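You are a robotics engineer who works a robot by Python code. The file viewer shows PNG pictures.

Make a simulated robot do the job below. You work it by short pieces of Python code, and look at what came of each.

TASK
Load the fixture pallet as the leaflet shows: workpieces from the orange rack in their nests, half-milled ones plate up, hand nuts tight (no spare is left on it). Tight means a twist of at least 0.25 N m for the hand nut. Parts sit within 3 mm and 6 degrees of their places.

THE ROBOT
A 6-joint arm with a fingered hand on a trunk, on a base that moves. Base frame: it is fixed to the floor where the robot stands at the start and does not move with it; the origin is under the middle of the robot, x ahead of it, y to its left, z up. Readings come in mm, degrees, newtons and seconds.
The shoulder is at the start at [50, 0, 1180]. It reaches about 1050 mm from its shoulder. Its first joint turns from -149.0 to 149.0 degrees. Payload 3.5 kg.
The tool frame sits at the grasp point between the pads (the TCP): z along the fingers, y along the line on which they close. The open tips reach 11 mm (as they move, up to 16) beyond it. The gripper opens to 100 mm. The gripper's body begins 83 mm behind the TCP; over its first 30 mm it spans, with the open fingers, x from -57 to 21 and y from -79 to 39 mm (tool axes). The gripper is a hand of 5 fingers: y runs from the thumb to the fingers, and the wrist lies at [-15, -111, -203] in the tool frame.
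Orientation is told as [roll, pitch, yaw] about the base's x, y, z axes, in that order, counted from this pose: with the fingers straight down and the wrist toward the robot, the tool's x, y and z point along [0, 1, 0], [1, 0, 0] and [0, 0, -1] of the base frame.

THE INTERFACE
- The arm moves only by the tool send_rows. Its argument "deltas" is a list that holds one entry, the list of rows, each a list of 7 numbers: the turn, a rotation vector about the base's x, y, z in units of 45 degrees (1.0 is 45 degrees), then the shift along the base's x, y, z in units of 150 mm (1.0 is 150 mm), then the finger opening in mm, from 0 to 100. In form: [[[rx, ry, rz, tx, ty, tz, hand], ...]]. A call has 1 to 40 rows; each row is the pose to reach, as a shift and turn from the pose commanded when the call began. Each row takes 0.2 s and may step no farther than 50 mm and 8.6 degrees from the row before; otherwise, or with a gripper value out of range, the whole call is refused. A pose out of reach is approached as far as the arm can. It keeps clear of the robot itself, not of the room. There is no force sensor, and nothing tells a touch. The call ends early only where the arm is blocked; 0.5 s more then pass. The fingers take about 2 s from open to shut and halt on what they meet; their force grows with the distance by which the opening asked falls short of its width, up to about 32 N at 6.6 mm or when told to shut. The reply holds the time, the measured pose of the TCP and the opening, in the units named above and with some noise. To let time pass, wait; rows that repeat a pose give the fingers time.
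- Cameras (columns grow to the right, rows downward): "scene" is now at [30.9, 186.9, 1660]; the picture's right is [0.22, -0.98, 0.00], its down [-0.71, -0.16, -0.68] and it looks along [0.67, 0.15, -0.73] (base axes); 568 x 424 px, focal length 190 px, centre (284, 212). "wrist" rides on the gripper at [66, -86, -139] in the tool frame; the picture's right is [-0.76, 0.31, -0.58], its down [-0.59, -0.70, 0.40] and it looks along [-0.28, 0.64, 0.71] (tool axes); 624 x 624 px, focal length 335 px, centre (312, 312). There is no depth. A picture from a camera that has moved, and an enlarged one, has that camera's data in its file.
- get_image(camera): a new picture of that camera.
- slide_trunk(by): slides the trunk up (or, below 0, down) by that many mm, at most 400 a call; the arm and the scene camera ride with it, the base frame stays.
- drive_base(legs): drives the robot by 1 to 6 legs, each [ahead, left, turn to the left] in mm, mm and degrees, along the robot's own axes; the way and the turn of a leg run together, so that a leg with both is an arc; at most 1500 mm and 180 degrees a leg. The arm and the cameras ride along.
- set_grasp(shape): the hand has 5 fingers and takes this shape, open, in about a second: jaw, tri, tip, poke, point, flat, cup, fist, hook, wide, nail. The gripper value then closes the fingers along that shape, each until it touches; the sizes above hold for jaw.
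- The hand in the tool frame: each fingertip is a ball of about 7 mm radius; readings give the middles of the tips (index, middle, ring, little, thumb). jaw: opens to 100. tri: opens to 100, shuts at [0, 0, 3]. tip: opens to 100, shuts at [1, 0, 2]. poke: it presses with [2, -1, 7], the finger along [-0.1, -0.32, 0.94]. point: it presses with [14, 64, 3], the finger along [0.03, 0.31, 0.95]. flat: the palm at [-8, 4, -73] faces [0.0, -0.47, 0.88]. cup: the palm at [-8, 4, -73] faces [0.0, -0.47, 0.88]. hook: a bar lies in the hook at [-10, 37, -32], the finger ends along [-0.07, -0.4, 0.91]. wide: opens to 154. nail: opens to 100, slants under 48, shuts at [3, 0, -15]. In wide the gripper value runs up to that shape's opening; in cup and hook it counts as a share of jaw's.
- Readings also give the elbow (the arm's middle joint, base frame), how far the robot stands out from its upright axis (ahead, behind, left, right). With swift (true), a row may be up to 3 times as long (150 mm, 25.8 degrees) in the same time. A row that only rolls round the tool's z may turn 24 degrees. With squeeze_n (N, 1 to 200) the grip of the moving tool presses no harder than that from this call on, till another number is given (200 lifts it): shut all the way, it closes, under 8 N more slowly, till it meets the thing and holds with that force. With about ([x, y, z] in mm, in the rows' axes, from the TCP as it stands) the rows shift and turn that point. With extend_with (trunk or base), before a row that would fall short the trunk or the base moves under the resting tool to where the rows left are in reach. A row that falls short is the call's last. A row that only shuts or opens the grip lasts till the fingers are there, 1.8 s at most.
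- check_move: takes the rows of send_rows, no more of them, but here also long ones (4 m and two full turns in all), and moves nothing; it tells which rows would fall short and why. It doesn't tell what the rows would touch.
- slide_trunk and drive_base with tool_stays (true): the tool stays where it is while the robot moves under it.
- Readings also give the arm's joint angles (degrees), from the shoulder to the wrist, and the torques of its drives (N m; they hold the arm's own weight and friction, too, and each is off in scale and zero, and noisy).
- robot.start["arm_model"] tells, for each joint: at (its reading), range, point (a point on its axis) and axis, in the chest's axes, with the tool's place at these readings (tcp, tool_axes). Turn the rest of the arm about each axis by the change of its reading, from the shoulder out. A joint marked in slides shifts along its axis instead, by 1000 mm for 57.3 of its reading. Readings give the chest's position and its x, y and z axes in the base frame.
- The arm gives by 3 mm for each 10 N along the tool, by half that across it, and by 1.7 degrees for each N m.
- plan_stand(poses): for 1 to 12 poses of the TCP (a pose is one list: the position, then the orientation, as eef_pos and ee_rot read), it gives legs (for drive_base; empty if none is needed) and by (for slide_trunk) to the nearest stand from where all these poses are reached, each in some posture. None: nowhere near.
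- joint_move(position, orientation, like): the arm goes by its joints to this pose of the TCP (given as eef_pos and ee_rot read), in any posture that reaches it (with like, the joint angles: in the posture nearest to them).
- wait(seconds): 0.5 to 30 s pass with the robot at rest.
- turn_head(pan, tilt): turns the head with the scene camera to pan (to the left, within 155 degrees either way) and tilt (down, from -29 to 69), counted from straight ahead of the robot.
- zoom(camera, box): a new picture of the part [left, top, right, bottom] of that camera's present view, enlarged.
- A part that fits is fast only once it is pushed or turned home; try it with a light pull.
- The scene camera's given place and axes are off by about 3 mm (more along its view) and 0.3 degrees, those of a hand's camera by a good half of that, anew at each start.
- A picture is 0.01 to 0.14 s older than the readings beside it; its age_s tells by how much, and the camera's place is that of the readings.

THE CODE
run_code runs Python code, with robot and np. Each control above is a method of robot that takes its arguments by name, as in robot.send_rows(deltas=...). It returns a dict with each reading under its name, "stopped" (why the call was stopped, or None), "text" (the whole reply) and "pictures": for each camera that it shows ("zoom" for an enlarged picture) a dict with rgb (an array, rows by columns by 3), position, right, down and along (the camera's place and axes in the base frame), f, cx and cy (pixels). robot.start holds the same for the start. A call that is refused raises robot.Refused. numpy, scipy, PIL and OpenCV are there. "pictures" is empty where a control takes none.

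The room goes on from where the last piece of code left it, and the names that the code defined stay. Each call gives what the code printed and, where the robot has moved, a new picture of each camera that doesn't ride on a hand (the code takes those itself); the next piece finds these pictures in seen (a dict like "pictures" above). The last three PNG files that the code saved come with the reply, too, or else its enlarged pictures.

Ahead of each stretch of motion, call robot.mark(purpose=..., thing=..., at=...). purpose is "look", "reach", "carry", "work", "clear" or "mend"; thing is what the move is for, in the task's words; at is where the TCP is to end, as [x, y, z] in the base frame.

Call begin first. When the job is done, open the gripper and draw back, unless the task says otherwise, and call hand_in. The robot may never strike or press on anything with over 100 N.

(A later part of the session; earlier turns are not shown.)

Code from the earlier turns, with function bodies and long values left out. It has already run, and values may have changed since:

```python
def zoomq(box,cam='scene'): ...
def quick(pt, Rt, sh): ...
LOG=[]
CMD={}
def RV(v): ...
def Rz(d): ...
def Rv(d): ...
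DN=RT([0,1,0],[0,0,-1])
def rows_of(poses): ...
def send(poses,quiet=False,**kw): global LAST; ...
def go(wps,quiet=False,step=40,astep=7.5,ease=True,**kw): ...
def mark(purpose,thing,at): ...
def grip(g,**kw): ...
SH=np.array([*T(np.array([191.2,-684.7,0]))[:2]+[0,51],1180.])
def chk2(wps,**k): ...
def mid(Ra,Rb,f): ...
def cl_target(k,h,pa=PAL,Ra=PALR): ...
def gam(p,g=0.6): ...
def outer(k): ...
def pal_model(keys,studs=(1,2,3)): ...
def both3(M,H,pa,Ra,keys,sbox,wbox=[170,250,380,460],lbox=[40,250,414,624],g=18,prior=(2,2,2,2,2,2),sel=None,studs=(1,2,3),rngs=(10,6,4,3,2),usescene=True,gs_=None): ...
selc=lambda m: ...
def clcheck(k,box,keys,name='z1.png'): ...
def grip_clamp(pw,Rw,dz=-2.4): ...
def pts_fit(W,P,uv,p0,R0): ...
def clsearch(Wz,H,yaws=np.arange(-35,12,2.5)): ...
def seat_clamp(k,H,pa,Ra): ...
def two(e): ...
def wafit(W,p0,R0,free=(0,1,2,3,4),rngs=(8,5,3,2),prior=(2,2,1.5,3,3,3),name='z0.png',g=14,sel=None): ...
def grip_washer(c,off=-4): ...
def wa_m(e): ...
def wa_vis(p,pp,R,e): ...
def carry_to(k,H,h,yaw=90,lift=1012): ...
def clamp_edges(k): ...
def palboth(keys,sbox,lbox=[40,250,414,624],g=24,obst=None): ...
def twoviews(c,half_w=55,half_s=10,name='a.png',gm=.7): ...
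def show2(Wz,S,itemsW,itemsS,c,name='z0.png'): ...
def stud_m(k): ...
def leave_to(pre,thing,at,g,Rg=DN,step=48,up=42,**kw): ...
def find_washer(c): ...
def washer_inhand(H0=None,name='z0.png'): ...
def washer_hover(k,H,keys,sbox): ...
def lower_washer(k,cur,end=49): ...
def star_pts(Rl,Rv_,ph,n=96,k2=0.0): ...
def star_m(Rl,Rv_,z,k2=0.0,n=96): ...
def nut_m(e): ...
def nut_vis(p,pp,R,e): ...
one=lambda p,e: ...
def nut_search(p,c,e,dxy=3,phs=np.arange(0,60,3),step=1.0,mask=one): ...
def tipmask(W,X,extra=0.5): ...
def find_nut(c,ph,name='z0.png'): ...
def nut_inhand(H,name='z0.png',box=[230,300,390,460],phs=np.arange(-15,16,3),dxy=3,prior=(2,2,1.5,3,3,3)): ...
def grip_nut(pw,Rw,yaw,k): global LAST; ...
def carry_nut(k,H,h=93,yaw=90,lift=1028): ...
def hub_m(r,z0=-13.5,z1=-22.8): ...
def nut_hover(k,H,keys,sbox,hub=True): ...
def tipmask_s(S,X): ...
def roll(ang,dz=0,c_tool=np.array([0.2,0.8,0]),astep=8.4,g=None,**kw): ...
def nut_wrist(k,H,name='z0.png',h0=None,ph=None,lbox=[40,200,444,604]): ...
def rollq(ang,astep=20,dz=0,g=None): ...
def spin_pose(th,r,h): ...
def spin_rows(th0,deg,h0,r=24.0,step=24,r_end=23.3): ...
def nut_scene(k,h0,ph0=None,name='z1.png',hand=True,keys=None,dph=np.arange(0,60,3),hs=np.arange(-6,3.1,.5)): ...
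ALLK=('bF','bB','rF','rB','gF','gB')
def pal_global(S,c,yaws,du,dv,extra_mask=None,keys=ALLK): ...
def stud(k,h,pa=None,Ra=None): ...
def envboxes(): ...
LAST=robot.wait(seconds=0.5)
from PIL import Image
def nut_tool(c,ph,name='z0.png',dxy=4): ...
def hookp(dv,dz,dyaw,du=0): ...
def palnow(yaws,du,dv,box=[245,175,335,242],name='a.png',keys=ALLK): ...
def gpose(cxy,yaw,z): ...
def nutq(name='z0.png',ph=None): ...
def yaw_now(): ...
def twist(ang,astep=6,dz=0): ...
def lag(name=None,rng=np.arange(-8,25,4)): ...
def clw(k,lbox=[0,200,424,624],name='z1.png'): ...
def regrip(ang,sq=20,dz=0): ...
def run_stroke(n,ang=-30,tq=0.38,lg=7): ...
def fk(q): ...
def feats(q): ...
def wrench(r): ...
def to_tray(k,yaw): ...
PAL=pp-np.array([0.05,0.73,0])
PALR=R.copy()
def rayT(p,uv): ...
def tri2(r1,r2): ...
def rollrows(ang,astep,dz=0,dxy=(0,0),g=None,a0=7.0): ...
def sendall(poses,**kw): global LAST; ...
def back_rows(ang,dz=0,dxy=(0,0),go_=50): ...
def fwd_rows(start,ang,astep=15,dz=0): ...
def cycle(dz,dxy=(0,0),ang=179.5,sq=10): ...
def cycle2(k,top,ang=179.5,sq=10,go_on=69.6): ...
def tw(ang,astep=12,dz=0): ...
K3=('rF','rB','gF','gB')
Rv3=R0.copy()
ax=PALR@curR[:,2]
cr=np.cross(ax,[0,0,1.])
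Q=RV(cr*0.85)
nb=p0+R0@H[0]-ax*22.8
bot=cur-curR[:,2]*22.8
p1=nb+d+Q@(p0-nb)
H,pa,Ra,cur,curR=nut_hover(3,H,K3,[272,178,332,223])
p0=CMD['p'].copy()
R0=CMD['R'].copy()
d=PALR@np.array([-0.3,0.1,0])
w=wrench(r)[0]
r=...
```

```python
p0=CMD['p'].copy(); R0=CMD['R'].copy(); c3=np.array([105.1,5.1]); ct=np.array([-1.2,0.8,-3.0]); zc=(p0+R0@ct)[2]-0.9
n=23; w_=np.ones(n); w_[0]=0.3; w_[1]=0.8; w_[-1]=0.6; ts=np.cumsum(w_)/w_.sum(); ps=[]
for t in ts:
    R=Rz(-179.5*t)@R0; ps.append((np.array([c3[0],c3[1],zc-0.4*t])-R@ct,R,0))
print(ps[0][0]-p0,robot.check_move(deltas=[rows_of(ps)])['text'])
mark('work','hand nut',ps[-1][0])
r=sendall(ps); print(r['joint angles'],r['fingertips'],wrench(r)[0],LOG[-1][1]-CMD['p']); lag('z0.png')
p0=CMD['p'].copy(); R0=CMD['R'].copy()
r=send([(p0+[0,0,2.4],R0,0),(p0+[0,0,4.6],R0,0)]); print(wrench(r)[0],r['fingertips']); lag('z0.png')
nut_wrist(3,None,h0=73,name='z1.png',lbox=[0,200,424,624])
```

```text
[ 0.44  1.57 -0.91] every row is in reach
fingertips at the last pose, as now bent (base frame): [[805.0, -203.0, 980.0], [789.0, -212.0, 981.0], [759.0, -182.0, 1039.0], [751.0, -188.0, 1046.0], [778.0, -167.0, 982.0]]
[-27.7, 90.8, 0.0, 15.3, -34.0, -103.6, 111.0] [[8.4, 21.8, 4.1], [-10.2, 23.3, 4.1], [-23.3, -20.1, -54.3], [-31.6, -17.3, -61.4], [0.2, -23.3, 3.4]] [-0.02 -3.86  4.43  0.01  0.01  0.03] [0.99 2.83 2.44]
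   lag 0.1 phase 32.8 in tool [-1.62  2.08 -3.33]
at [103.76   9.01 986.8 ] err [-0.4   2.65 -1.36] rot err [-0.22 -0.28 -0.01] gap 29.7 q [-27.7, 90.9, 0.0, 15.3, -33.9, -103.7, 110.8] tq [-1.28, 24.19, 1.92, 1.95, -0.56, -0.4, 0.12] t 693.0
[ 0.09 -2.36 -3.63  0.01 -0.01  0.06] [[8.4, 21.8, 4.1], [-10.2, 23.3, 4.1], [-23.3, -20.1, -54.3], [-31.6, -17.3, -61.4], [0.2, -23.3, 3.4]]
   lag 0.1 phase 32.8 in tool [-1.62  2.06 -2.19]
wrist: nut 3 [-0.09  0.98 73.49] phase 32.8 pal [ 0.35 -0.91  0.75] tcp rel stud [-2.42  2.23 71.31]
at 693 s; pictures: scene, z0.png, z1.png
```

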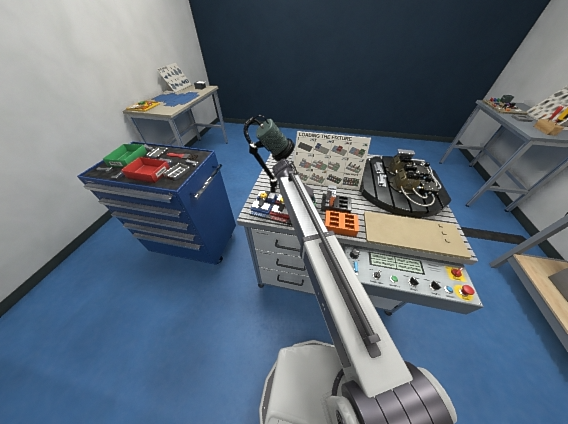

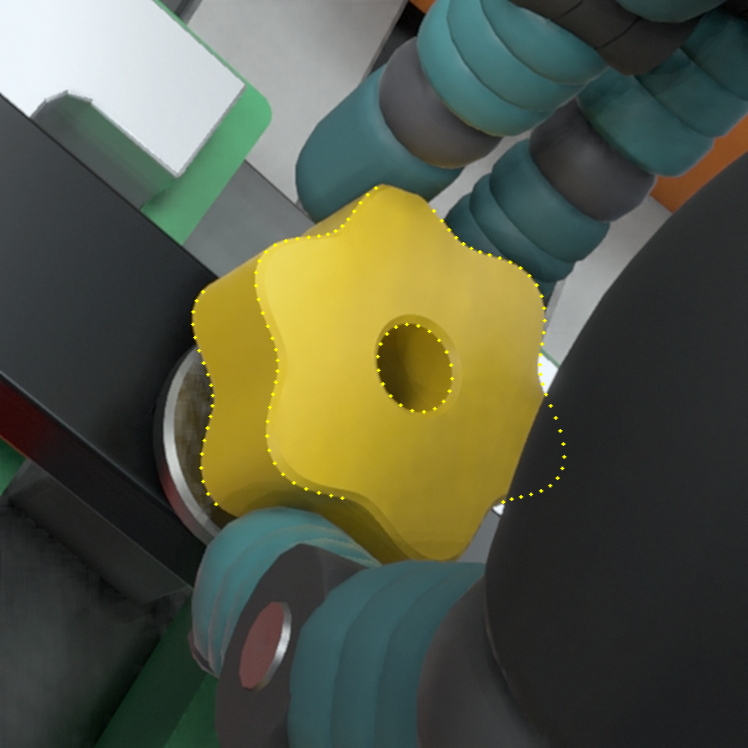

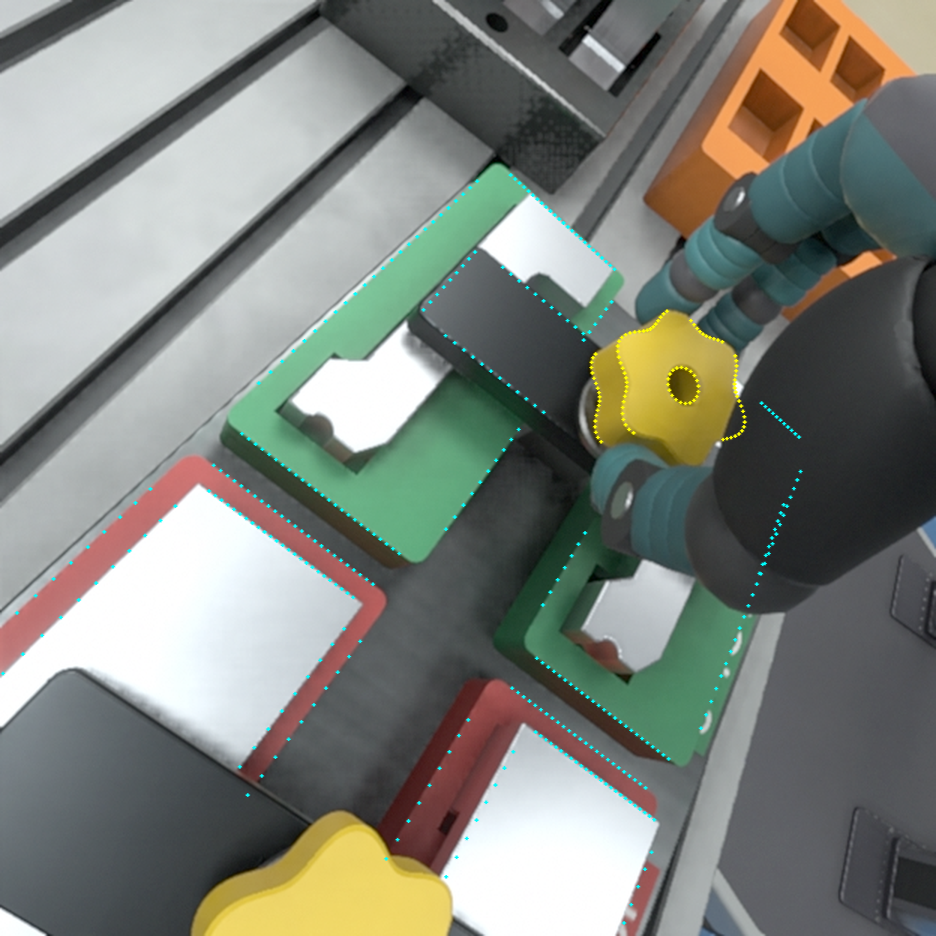

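```python
p0,R0=CMD['p'].copy(),CMD['R'].copy(); pc=np.array([105.8,4.9,911.4+72.8])
A=np.concatenate([[6.5],6.5+165*np.arange(1,9)/8,[179.5]])
ps=[(p0,R0,50)]+[(pc if i else p0+(pc-p0),Rv3@Rz(179.5-a),50) for i,a in enumerate(A)]
print(robot.check_move(deltas=[rows_of(ps)])['text'][:60])
sendall(ps,squeeze_n=10); print(yaw_now())
h,ph=nut_scene(3,72.8,hs=np.arange(-2,2.1,.5))
r=sendall(fwd_rows((CMD['p'],CMD['R'],CMD['g']),179.5,dz=-0.5),squeeze_n=10); w=wrench(r)[0]
print('t',r['clock'],'z %.1f'%CMD['p'][2],'w',w,'tips',[r['fingertips'][i] for i in (0,1,4)]); l=lag('z0.png'); top_=h-0.62
```

```text
every row is in reach
fingertips at the last pose, as now be
91.99999999999926
nut 3 du 0.30 top 72.74 phase 32.9 score 47 n 149 pal n 315 [0.03 0.74 0.  ]
t 701.0 z 983.7 w [ 0.41  0.42 -0.64  0.01 -0.    0.  ] tips [[7.5, 23.3, 4.2], [-9.9, 22.5, 3.9], [-0.7, -23.8, 3.4]]
   lag 3.6 phase 36.3 in tool [-0.07  1.42 -3.25]
at 701 s; pictures: scene, z1.png, z0.png
```

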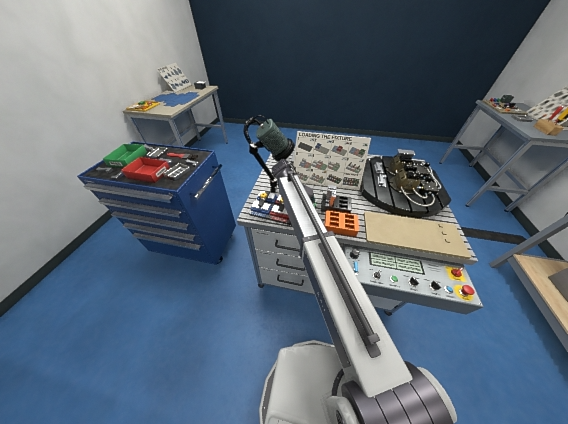

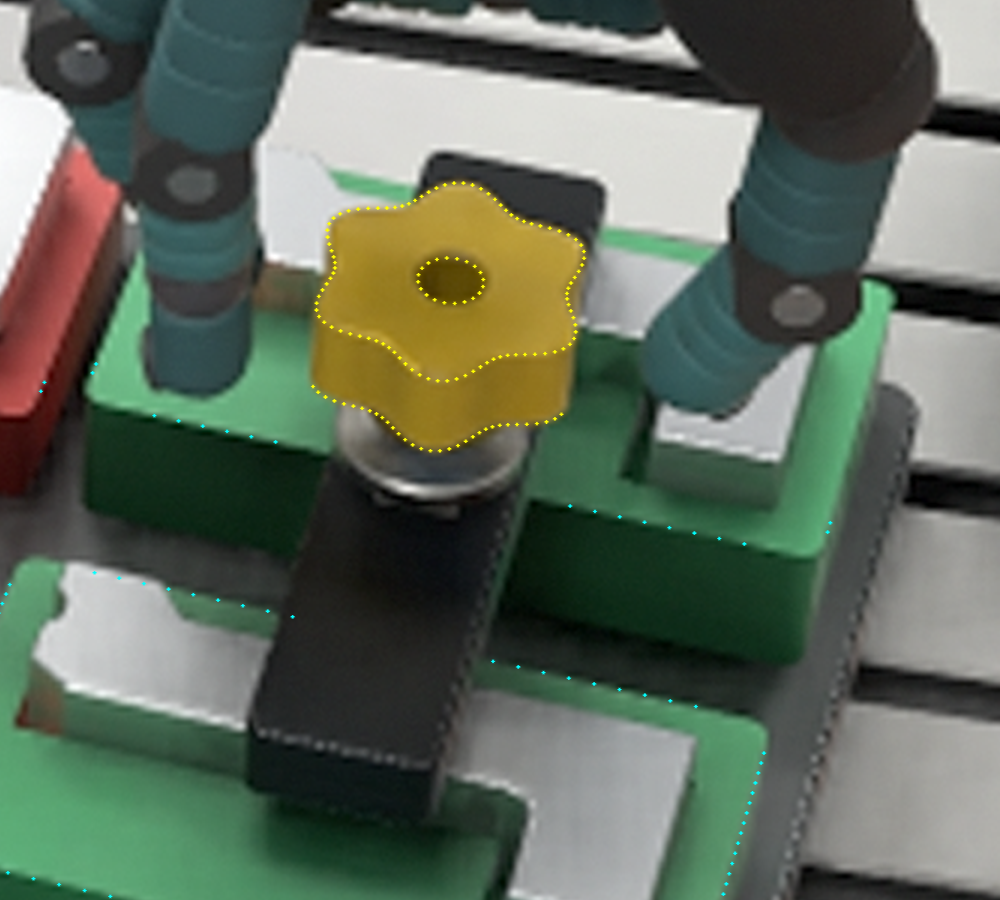

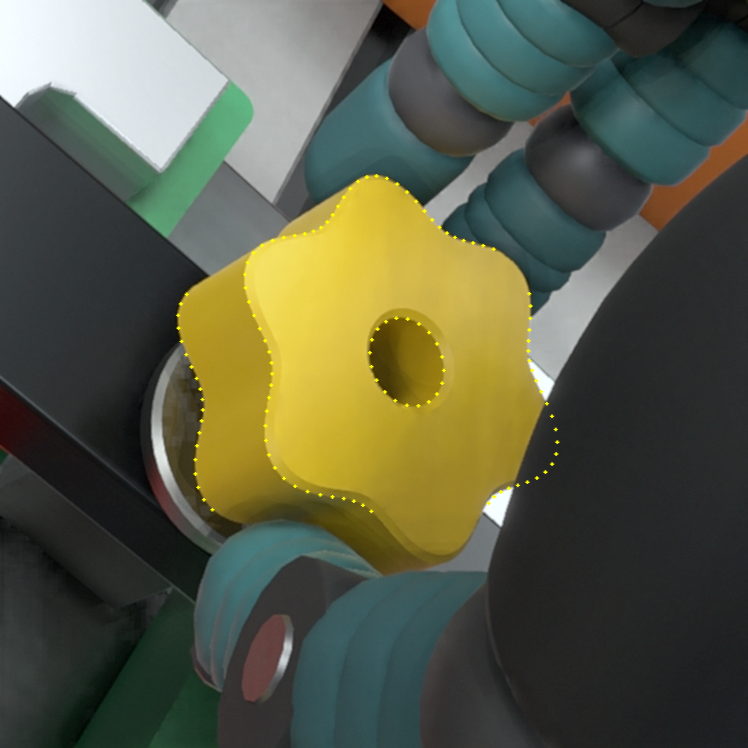

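```python
for i in range(6):
    h,ph,w,l=cycle2(3,top_,go_on=69.35); top_=(top_+h)/2-0.62
    if w is None or abs(l)>12 or np.linalg.norm(w[:2])>8 or w[5]>0.22: break
print(h,ph,yaw_now())
```

```text
nut 3 du 0.42 top 72.15 phase 36.2 score 48 n 150 pal n 315 [-0.06  0.79  0.  ]
t 709.0 z 983.0 w [ 0.63 -3.52  0.82 -0.01  0.    0.11] tips [[8.9, 21.4, 4.0], [-9.5, 20.5, 3.8], [-0.5, -24.5, 3.4]]
   lag 3.5 phase 36.3 in tool [ 0.06  0.86 -3.19]
nut 3 du 0.37 top 71.51 phase 35.4 score 48 n 150 pal n 315 [-0.05  0.75  0.  ]
t 717.2 z 982.4 w [ 2.02 -3.98  0.56  0.   -0.    0.03] tips [[9.3, 20.7, 3.7], [-8.8, 20.9, 3.6], [-0.5, -25.2, 2.2]]
   lag 3.5 phase 36.4 in tool [-0.52  0.7  -3.17]
nut 3 du 0.36 top 70.90 phase 36.0 score 48 n 150 pal n 315 [-0.01  0.81  0.  ]
t 724.9 z 981.8 w [ 0.31 -2.89  1.42  0.   -0.    0.12] tips [[9.7, 20.9, 3.7], [-8.8, 21.4, 3.9], [0.5, -24.6, 3.6]]
   lag 4.7 phase 37.4 in tool [ 0.    0.59 -3.35]
nut 3 du 0.37 top 70.27 phase 37.1 score 48 n 150 pal n 315 [-0.07  0.75  0.  ]
t 733.2 z 981.2 w [ 0.28 -0.96  1.24  0.01 -0.01 -0.04] tips [[9.1, 21.3, 3.6], [-8.5, 22.4, 3.3], [-1.3, -25.1, 1.9]]
   lag 5.6 phase 38.3 in tool [-0.29  1.   -3.37]
nut 3 du 0.34 top 69.66 phase 37.1 score 48 n 150 pal n 315 [0.06 0.76 0.  ]
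t 741.6 z 980.6 w [-0.86 -3.71  0.62 -0.02  0.01  0.02] tips [[8.8, 21.2, 4.0], [-9.0, 21.1, 4.1], [-0.1, -24.6, 3.2]]
   lag 4.5 phase 37.3 in tool [-0.16  0.48 -3.07]
nut 3 du 0.37 top 69.02 phase 36.9 score 48 n 150 pal n 315 [0.02 0.79 0.  ]
69.02189491137686 36.91488049747166 91.99999999999926
at 745 s; pictures: scene, z0.png, z1.png
```

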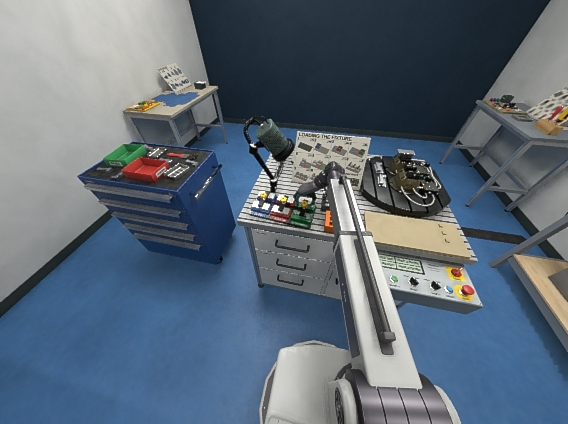

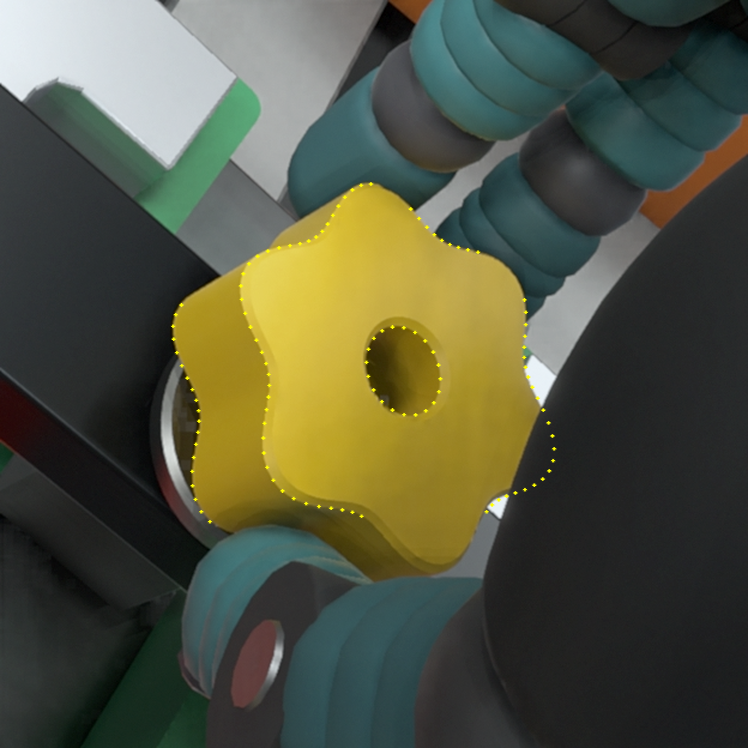

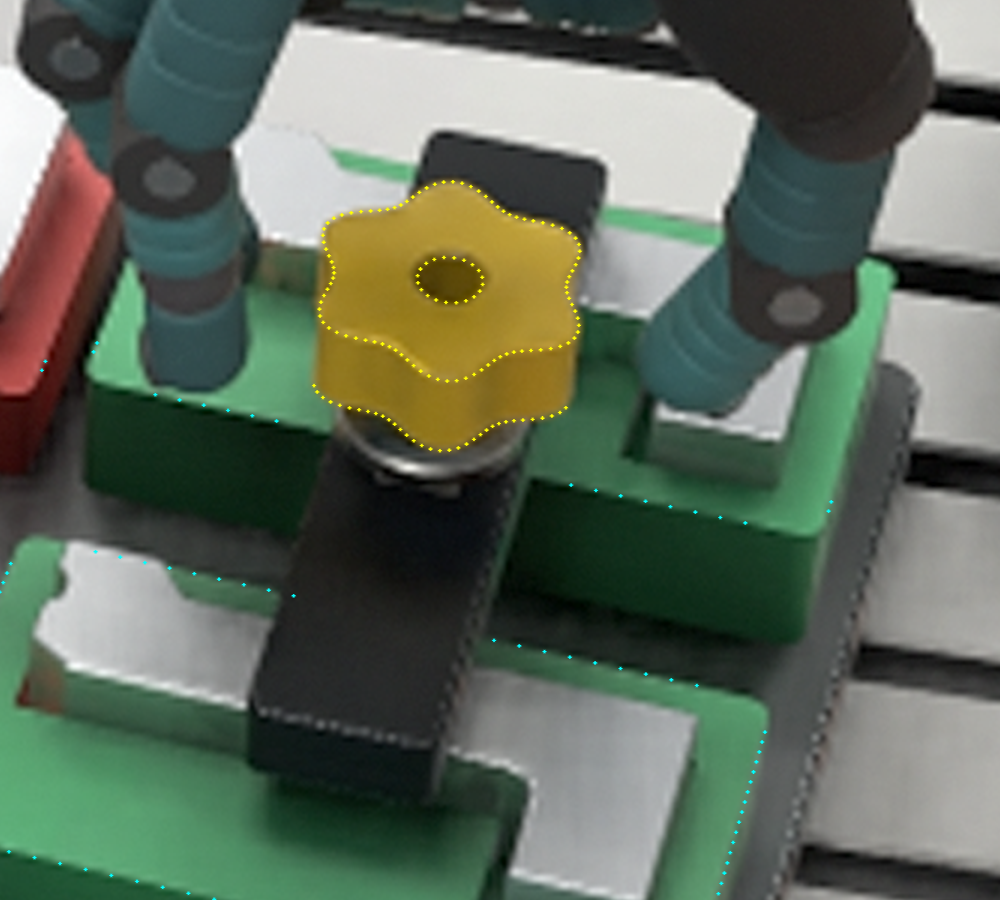

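```python
p0,R0=CMD['p'].copy(),CMD['R'].copy()
sendall([(p0+[0,0,-1.6],R0,50),(p0+[0,0,-1.6],R0,0)],squeeze_n=16)
w,l=tw(-170,astep=14,dz=-0.5)
if w[5]<0.2 and l<12:
    sendall(back_rows(120+l+1.5,dz=-0.1),squeeze_n=22)
    nut_scene(3,68.5,hs=np.arange(-2,2.1,.5))
    grip(0,squeeze_n=22); lag()
    w,l=tw(-58,dz=-0.2)
```

```text
t 750.7 yaw -78.0 w [-0.15  0.62  1.22  0.01 -0.01  0.09] j7 0.13 tips [[9.3, 21.3, 4.7], [-8.8, 22.9, 3.3], [-1.3, -24.1, 3.2]]
   lag 5.7 phase 47.9 in tool [-0.63  1.38 -4.5 ]
nut 3 du 0.36 top 68.47 phase 46.7 score 48 n 149 pal n 315 [0.07 0.77 0.  ]
grip gap 25.9 tips [[8.1, 20.1, 3.5], [-10.0, 20.7, 4.3], [-23.2, -18.3, -46.9], [-31.7, -15.5, -55.3], [-0.2, -25.1, 2.7]] at [105.13   8.54 979.29] t 755.6
   lag -2.0 phase 47.1 in tool [-0.8   0.   -5.31]
t 757.3 yaw -8.8 w [-5.56 -2.17 -0.6  -0.    0.01  0.18] j7 0.03 tips [[10.5, 19.0, 4.0], [-8.8, 19.6, 3.9], [-3.1, -24.8, 1.5]]
   lag 5.8 phase 57.3 in tool [-0.96  0.4  -5.07]
at 757 s; pictures: scene, z1.png, z0.png
```

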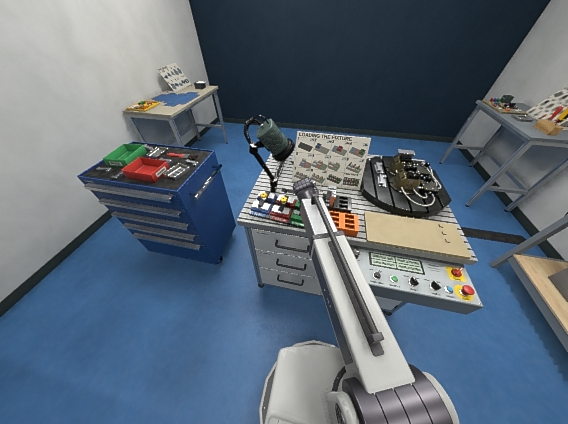

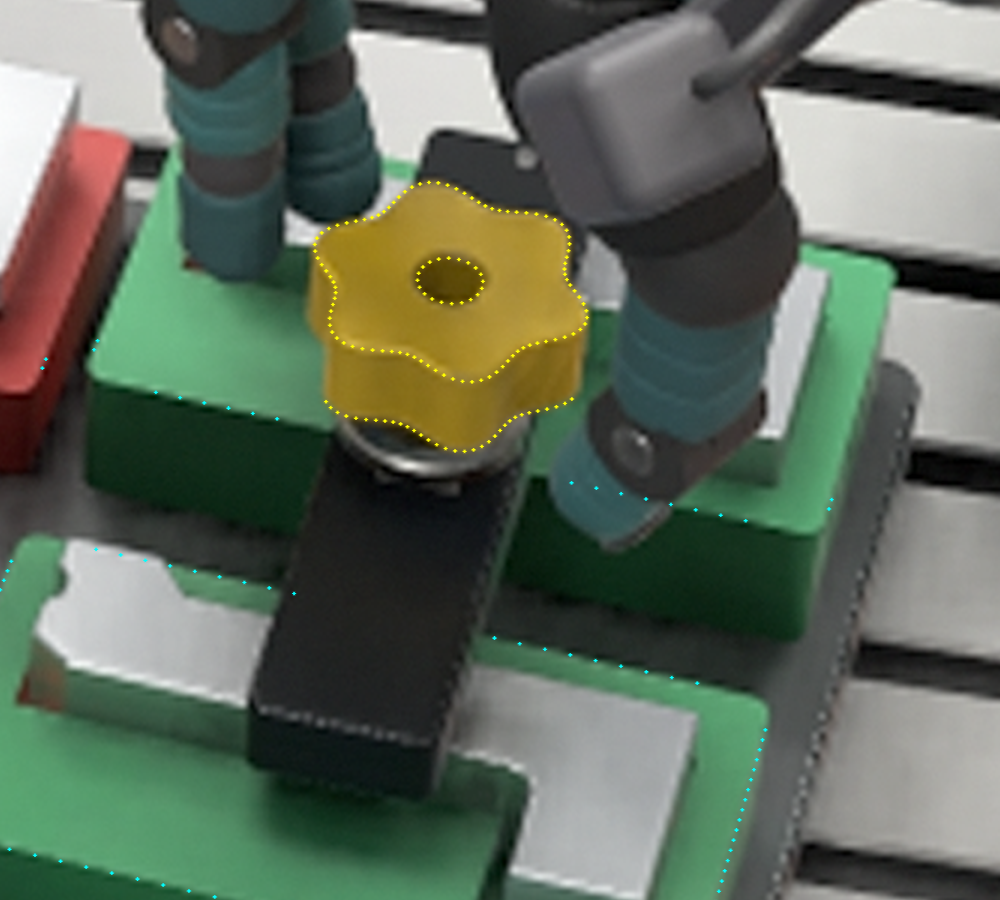

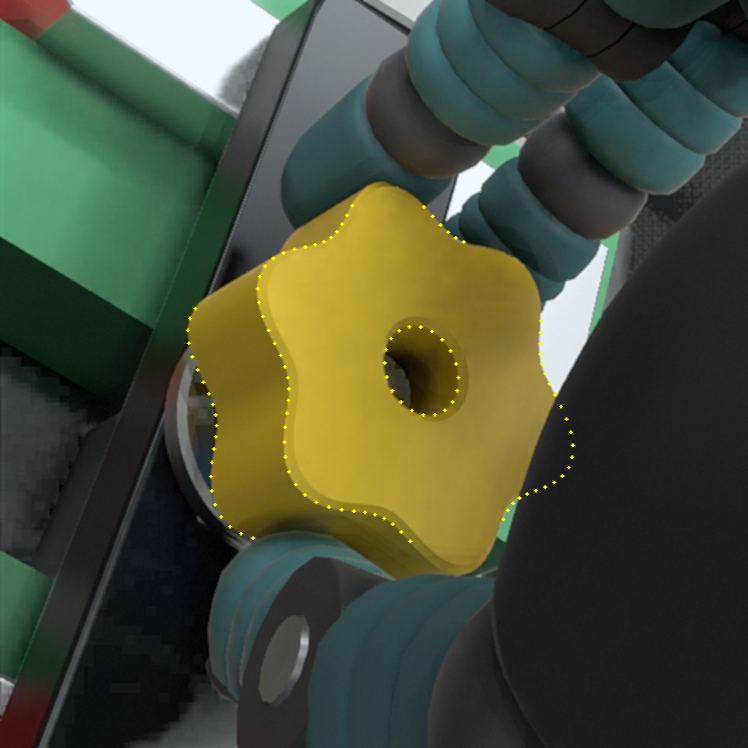

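```python
w,l=tw(-26,astep=8)
if l<14 and w[5]<0.42: w,l=tw(-15,astep=5)
```

```text
t 758.5 yaw -34.8 w [-4.33 -2.74  0.95 -0.01 -0.01  0.29] j7 0.13 tips [[10.5, 19.0, 4.0], [-9.0, 21.3, 4.2], [-3.1, -24.8, 1.5]]
   lag 9.4 phase 35.0 in tool [-1.17  0.29 -5.31]
t 759.6 yaw -49.8 w [-3.23 -1.83 -0.94 -0.01  0.    0.44] j7 0.33 tips [[9.2, 18.7, 4.5], [-8.5, 20.0, 4.4], [-2.0, -24.0, 2.7]]
   lag 9.9 phase 20.9 in tool [-1.27  0.28 -4.76]
at 760 s; pictures: scene, z0.png
```

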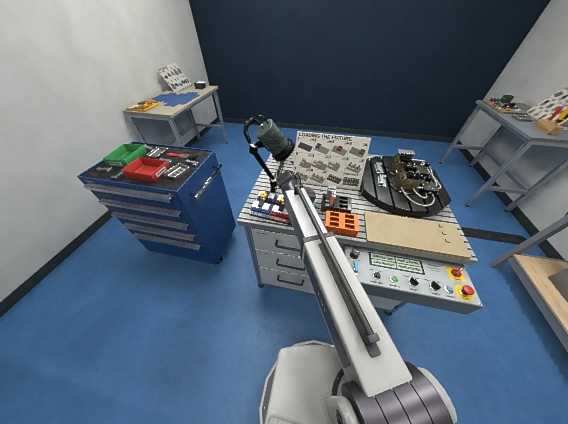

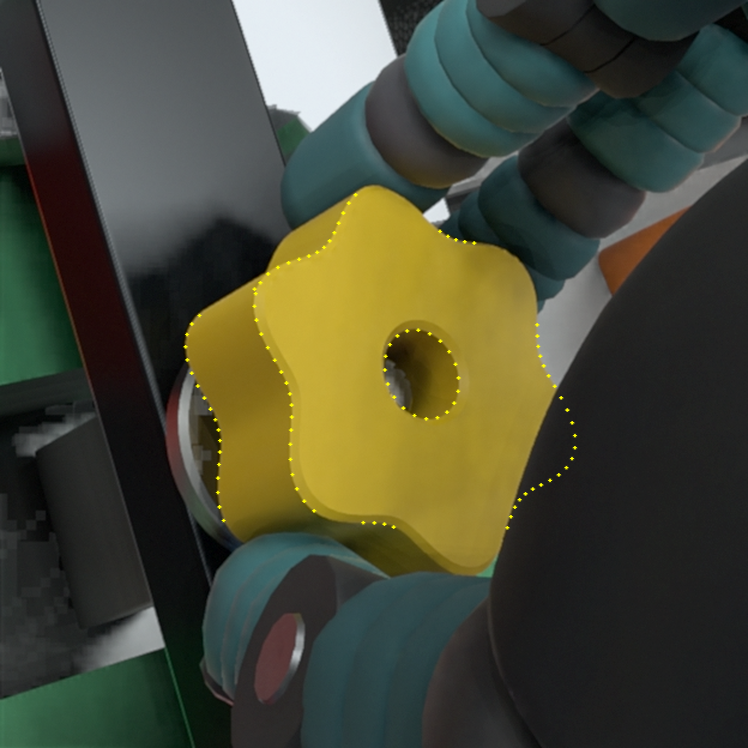

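```python
w,l=tw(-11,astep=3.5)
```

```text
t 760.8 yaw -60.8 w [-12.13  -3.2   -0.51   0.     0.     0.22] j7 -0.18 tips [[8.4, 17.2, 3.2], [-8.5, 20.0, 4.4], [10.7, -19.8, 1.5]]
   lag 19.7 phase 19.1 in tool [-4.32  0.24 -4.89]
at 761 s; pictures: scene, z0.png
```

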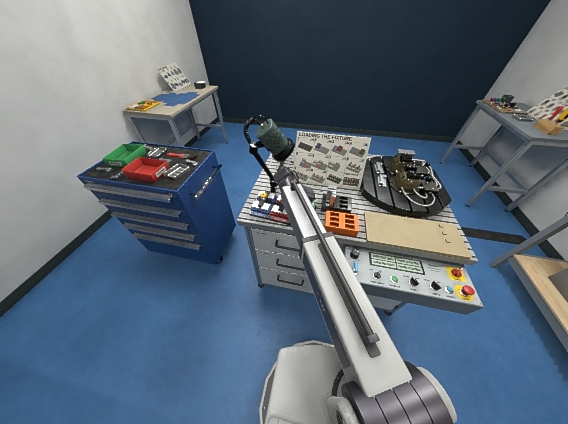

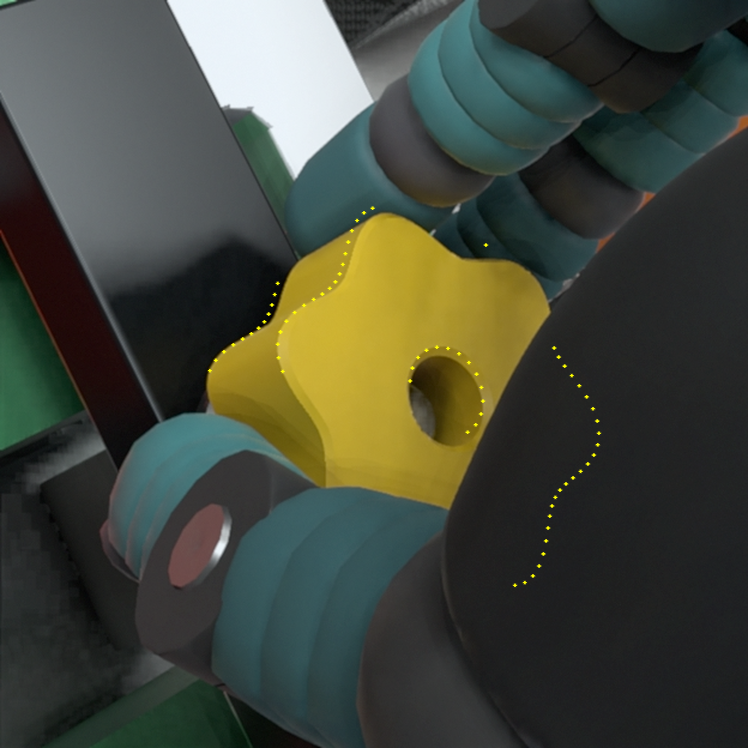

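```python
p0,R0=CMD['p'].copy(),CMD['R'].copy()
mark('clear','hand nut',p0+[0,0,32])
sendall([(p0,R0,54)],squeeze_n=12); print(LAST['fingertips'],wrench(LAST)[0]); lag('z0.png',rng=np.arange(-4,37,4)); clw(3,name='z1.png')
```

```text
[[9.2, 34.0, 3.9], [-8.7, 34.3, 4.7], [-23.7, -16.0, -41.7], [-32.8, -16.7, -50.1], [-0.1, -34.7, 2.7]] [ 0.01  0.04  0.72 -0.01 -0.    0.  ]
   lag 16.7 phase 15.9 in tool [-0.56  1.41 -5.17]
pal [ 0.83 -0.7   0.33] yaw 0.13 clamp 3 [-1.24  1.24  0.  ] yaw -1.6 n 32
at 762 s; pictures: scene, z0.png, z1.png
```

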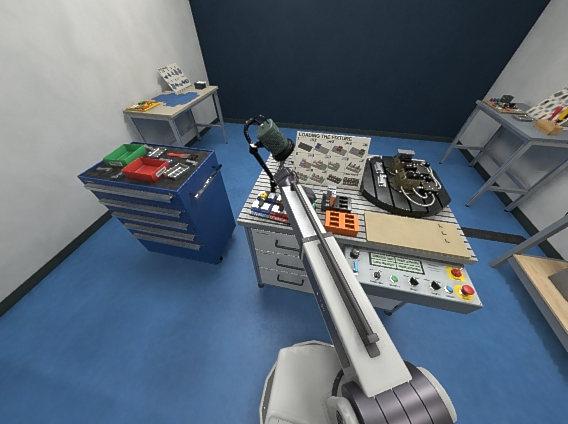

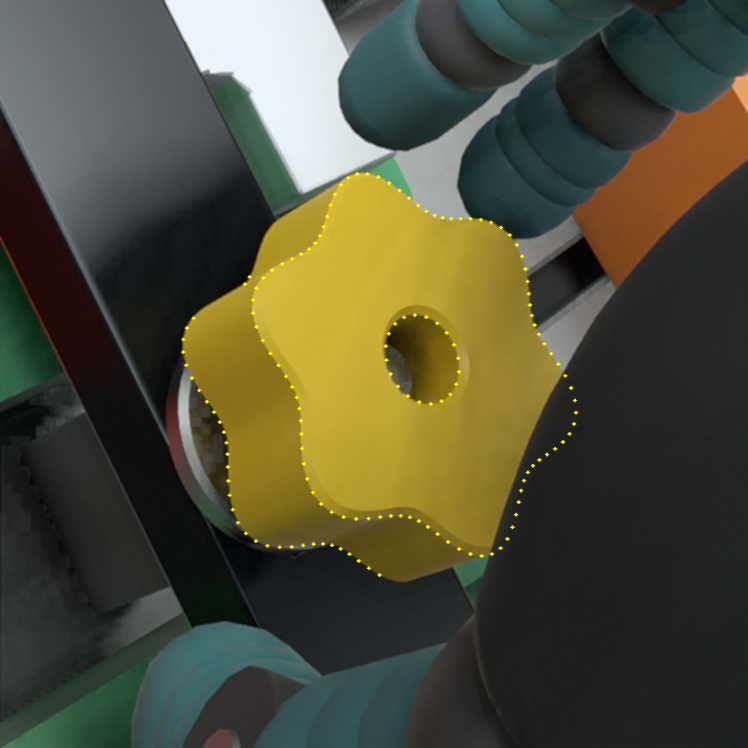

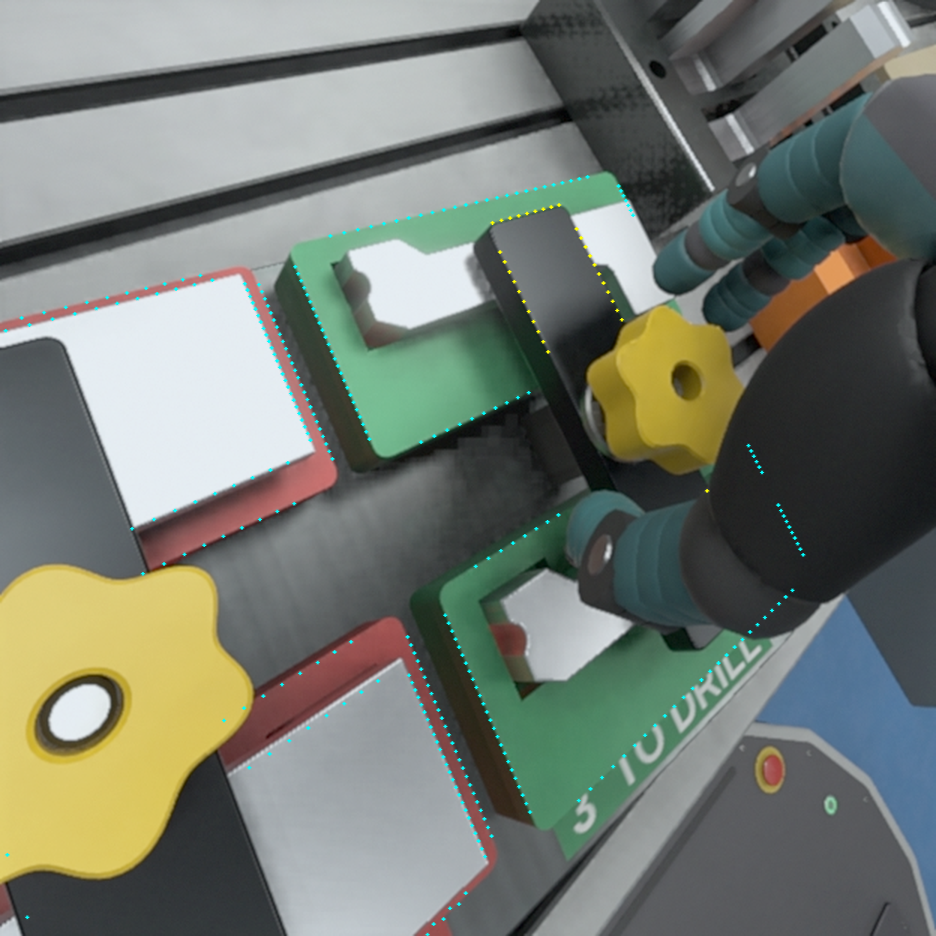

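```python
p0,R0=CMD['p'].copy(),CMD['R'].copy(); Re=Rz(-45)@DN; pe_=np.array([340,-70,1100.])
wps=[(p0+[0,0,22],R0,54,14),(p0+[8,-6,52],R0,62,30),([215,-40,1080],mid(R0,Re,.5),85),(pe_,Re,100)]
print(chk2(wps),quick(pe_,Re,SH))
mark('clear','hand nut',pe_)
go(wps); print(LAST['fingertips'])
S=gam(zoomq([243,178,323,238]),.8); pp,R,pe=pal_global(S,PAL,[-5.2],[0],[0.7]); Image.fromarray(S['rgb']).resize((1420,1060),Image.LANCZOS).save('a.png')
clcheck(1,[243,178,293,215],('bF','bB','rF','rB'),name='t.png'); clcheck(2,[258,184,308,221],ALLK,name='t.png'); clcheck(3,[275,188,325,225],K3,name='t.png')
for k in (1,2,3): nut_scene(k,68.2,hand=False,name=None)
L=gam(zoomq([288,125,378,192]),.9); Image.fromarray(L['rgb']).resize((1420,1060),Image.LANCZOS).save('t.png')
L=gam(zoomq([300,150,500,299]),.9); Image.fromarray(L['rgb']).resize((1420,1060),Image.LANCZOS).save('b.png')
```

```text
(10, 'every row is in reach') (np.float64(538.3194636960175), np.float64(103.20812087075866), np.float64(80.17478312781647))
at [ 340.37  -66.11 1101.81] err [0.37 3.89 1.81] rot err [ 0.14 -0.15 -0.07] gap 99.4 q [-8.1, 103.2, 0.0, 3.6, -29.5, -80.2, 52.1] tq [0.24, 15.33, 1.98, 6.21, -0.72, 0.13, 0.13] t 765.1
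[[8.7, 54.9, 0.1], [-9.8, 56.7, 3.4], [-23.2, -15.5, -41.0], [-33.5, -16.1, -49.2], [-0.1, -58.5, 2.9]]
fit [ -5.9   18.82 915.2 ] rot [ 0.    0.   -0.08] extra [] inl 559/800 med 0.27
pallet [ -5.9   18.82 915.2 ] -5.283903472517391
clamp 1 [-0.66 -0.08  0.  ] [ 0.    0.   -0.35]
clamp 2 [ 0.35 -0.31  0.  ] [ 0.    0.   -0.79]
clamp 3 [ 0.58 -0.88  0.  ] [0.   0.   0.52]
nut 1 du -0.44 top 68.47 phase 0.2 score 50 n 106 pal n 288 [0.12 1.   0.  ]
nut 2 du -0.09 top 68.39 phase 24.2 score 50 n 106 pal n 395 [0.17 0.96 0.  ]
nut 3 du 0.37 top 68.37 phase 15.9 score 50 n 107 pal n 315 [0.05 0.85 0.  ]
at 765 s; pictures: scene, a.png, t.png, b.png
```

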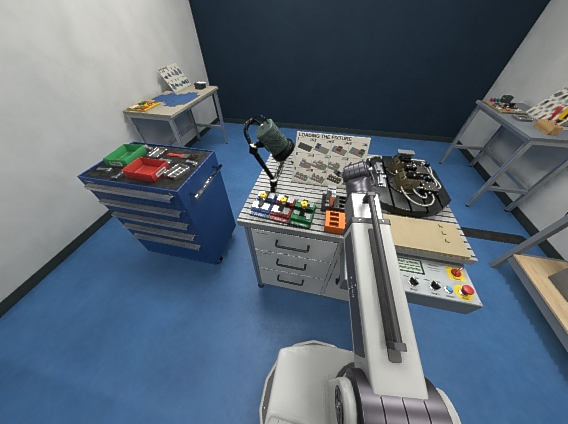

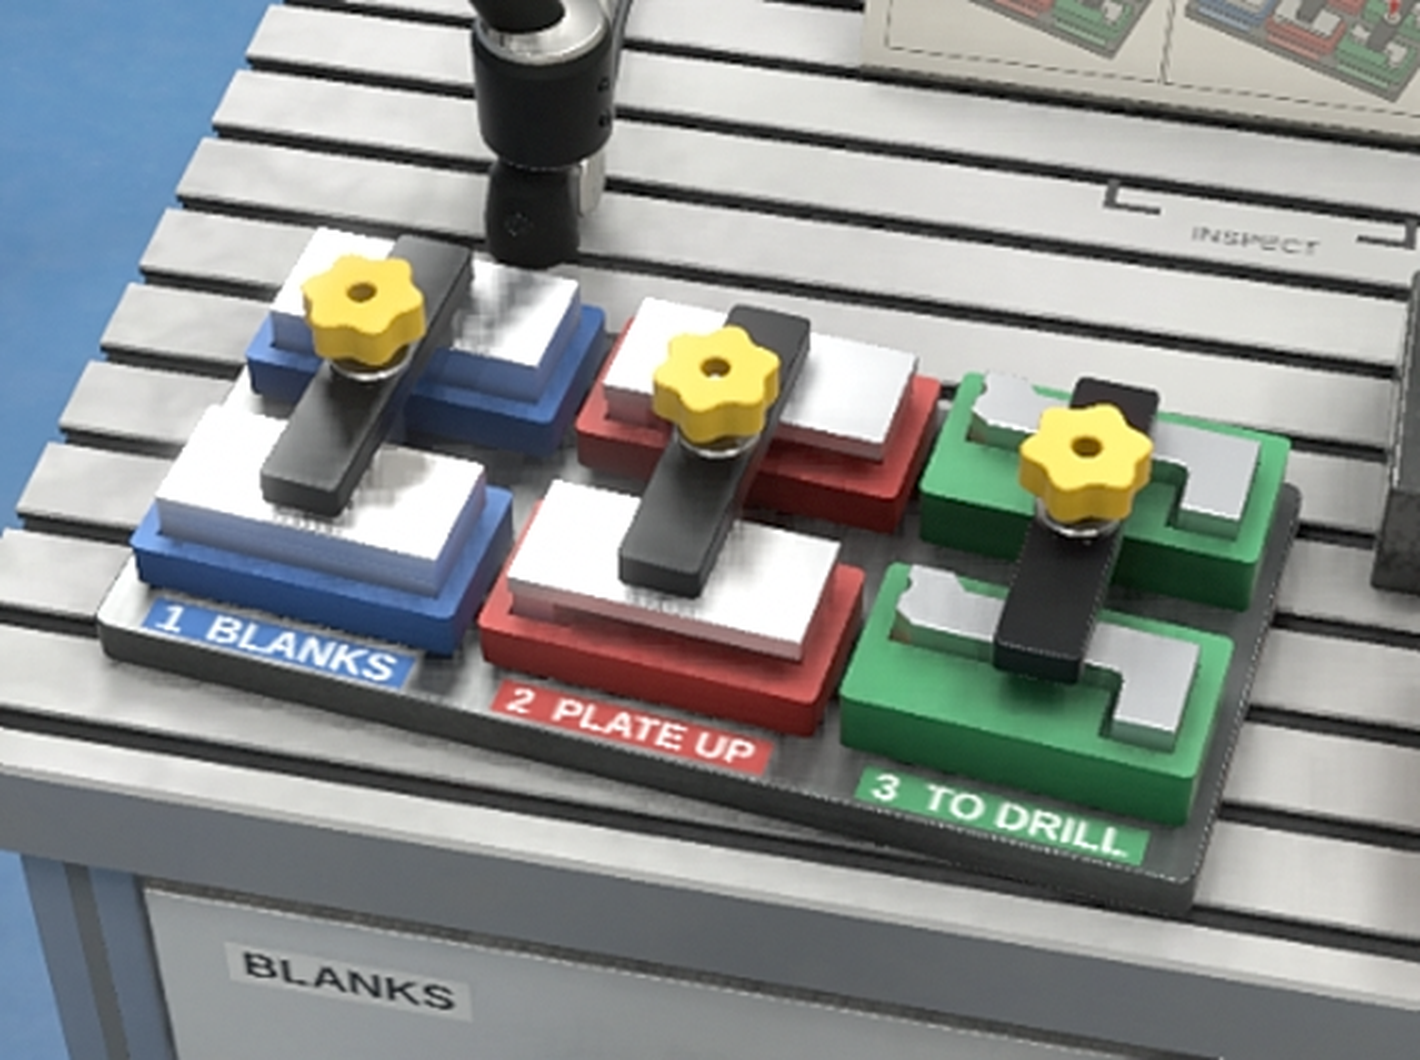

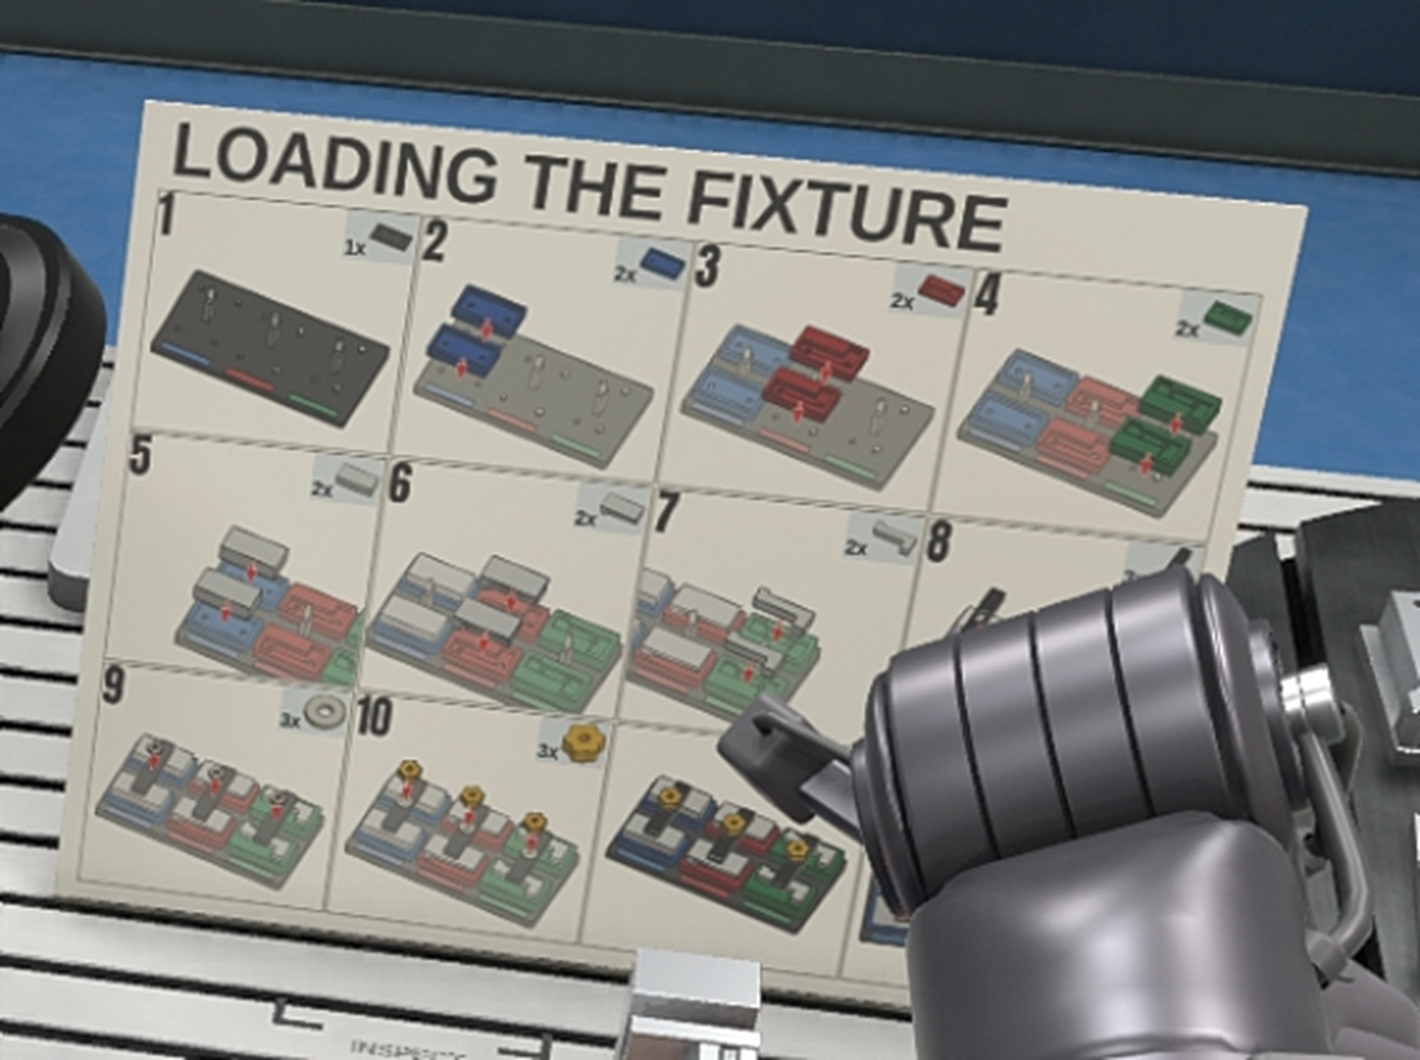

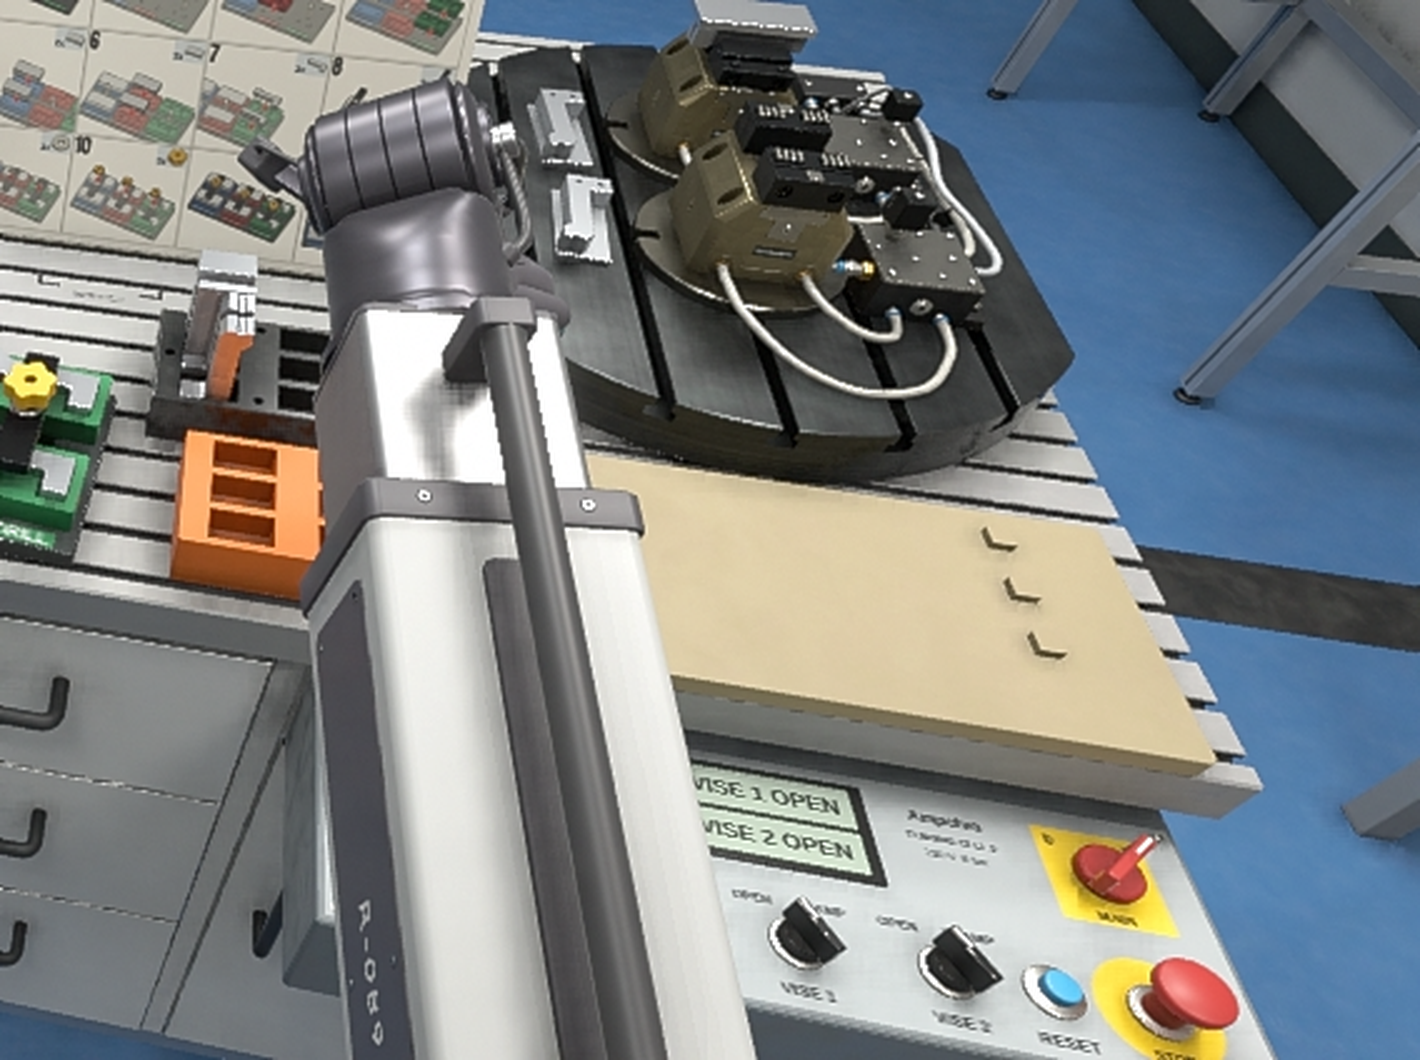

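Request:
hand_in()

```text
Handed in.
```

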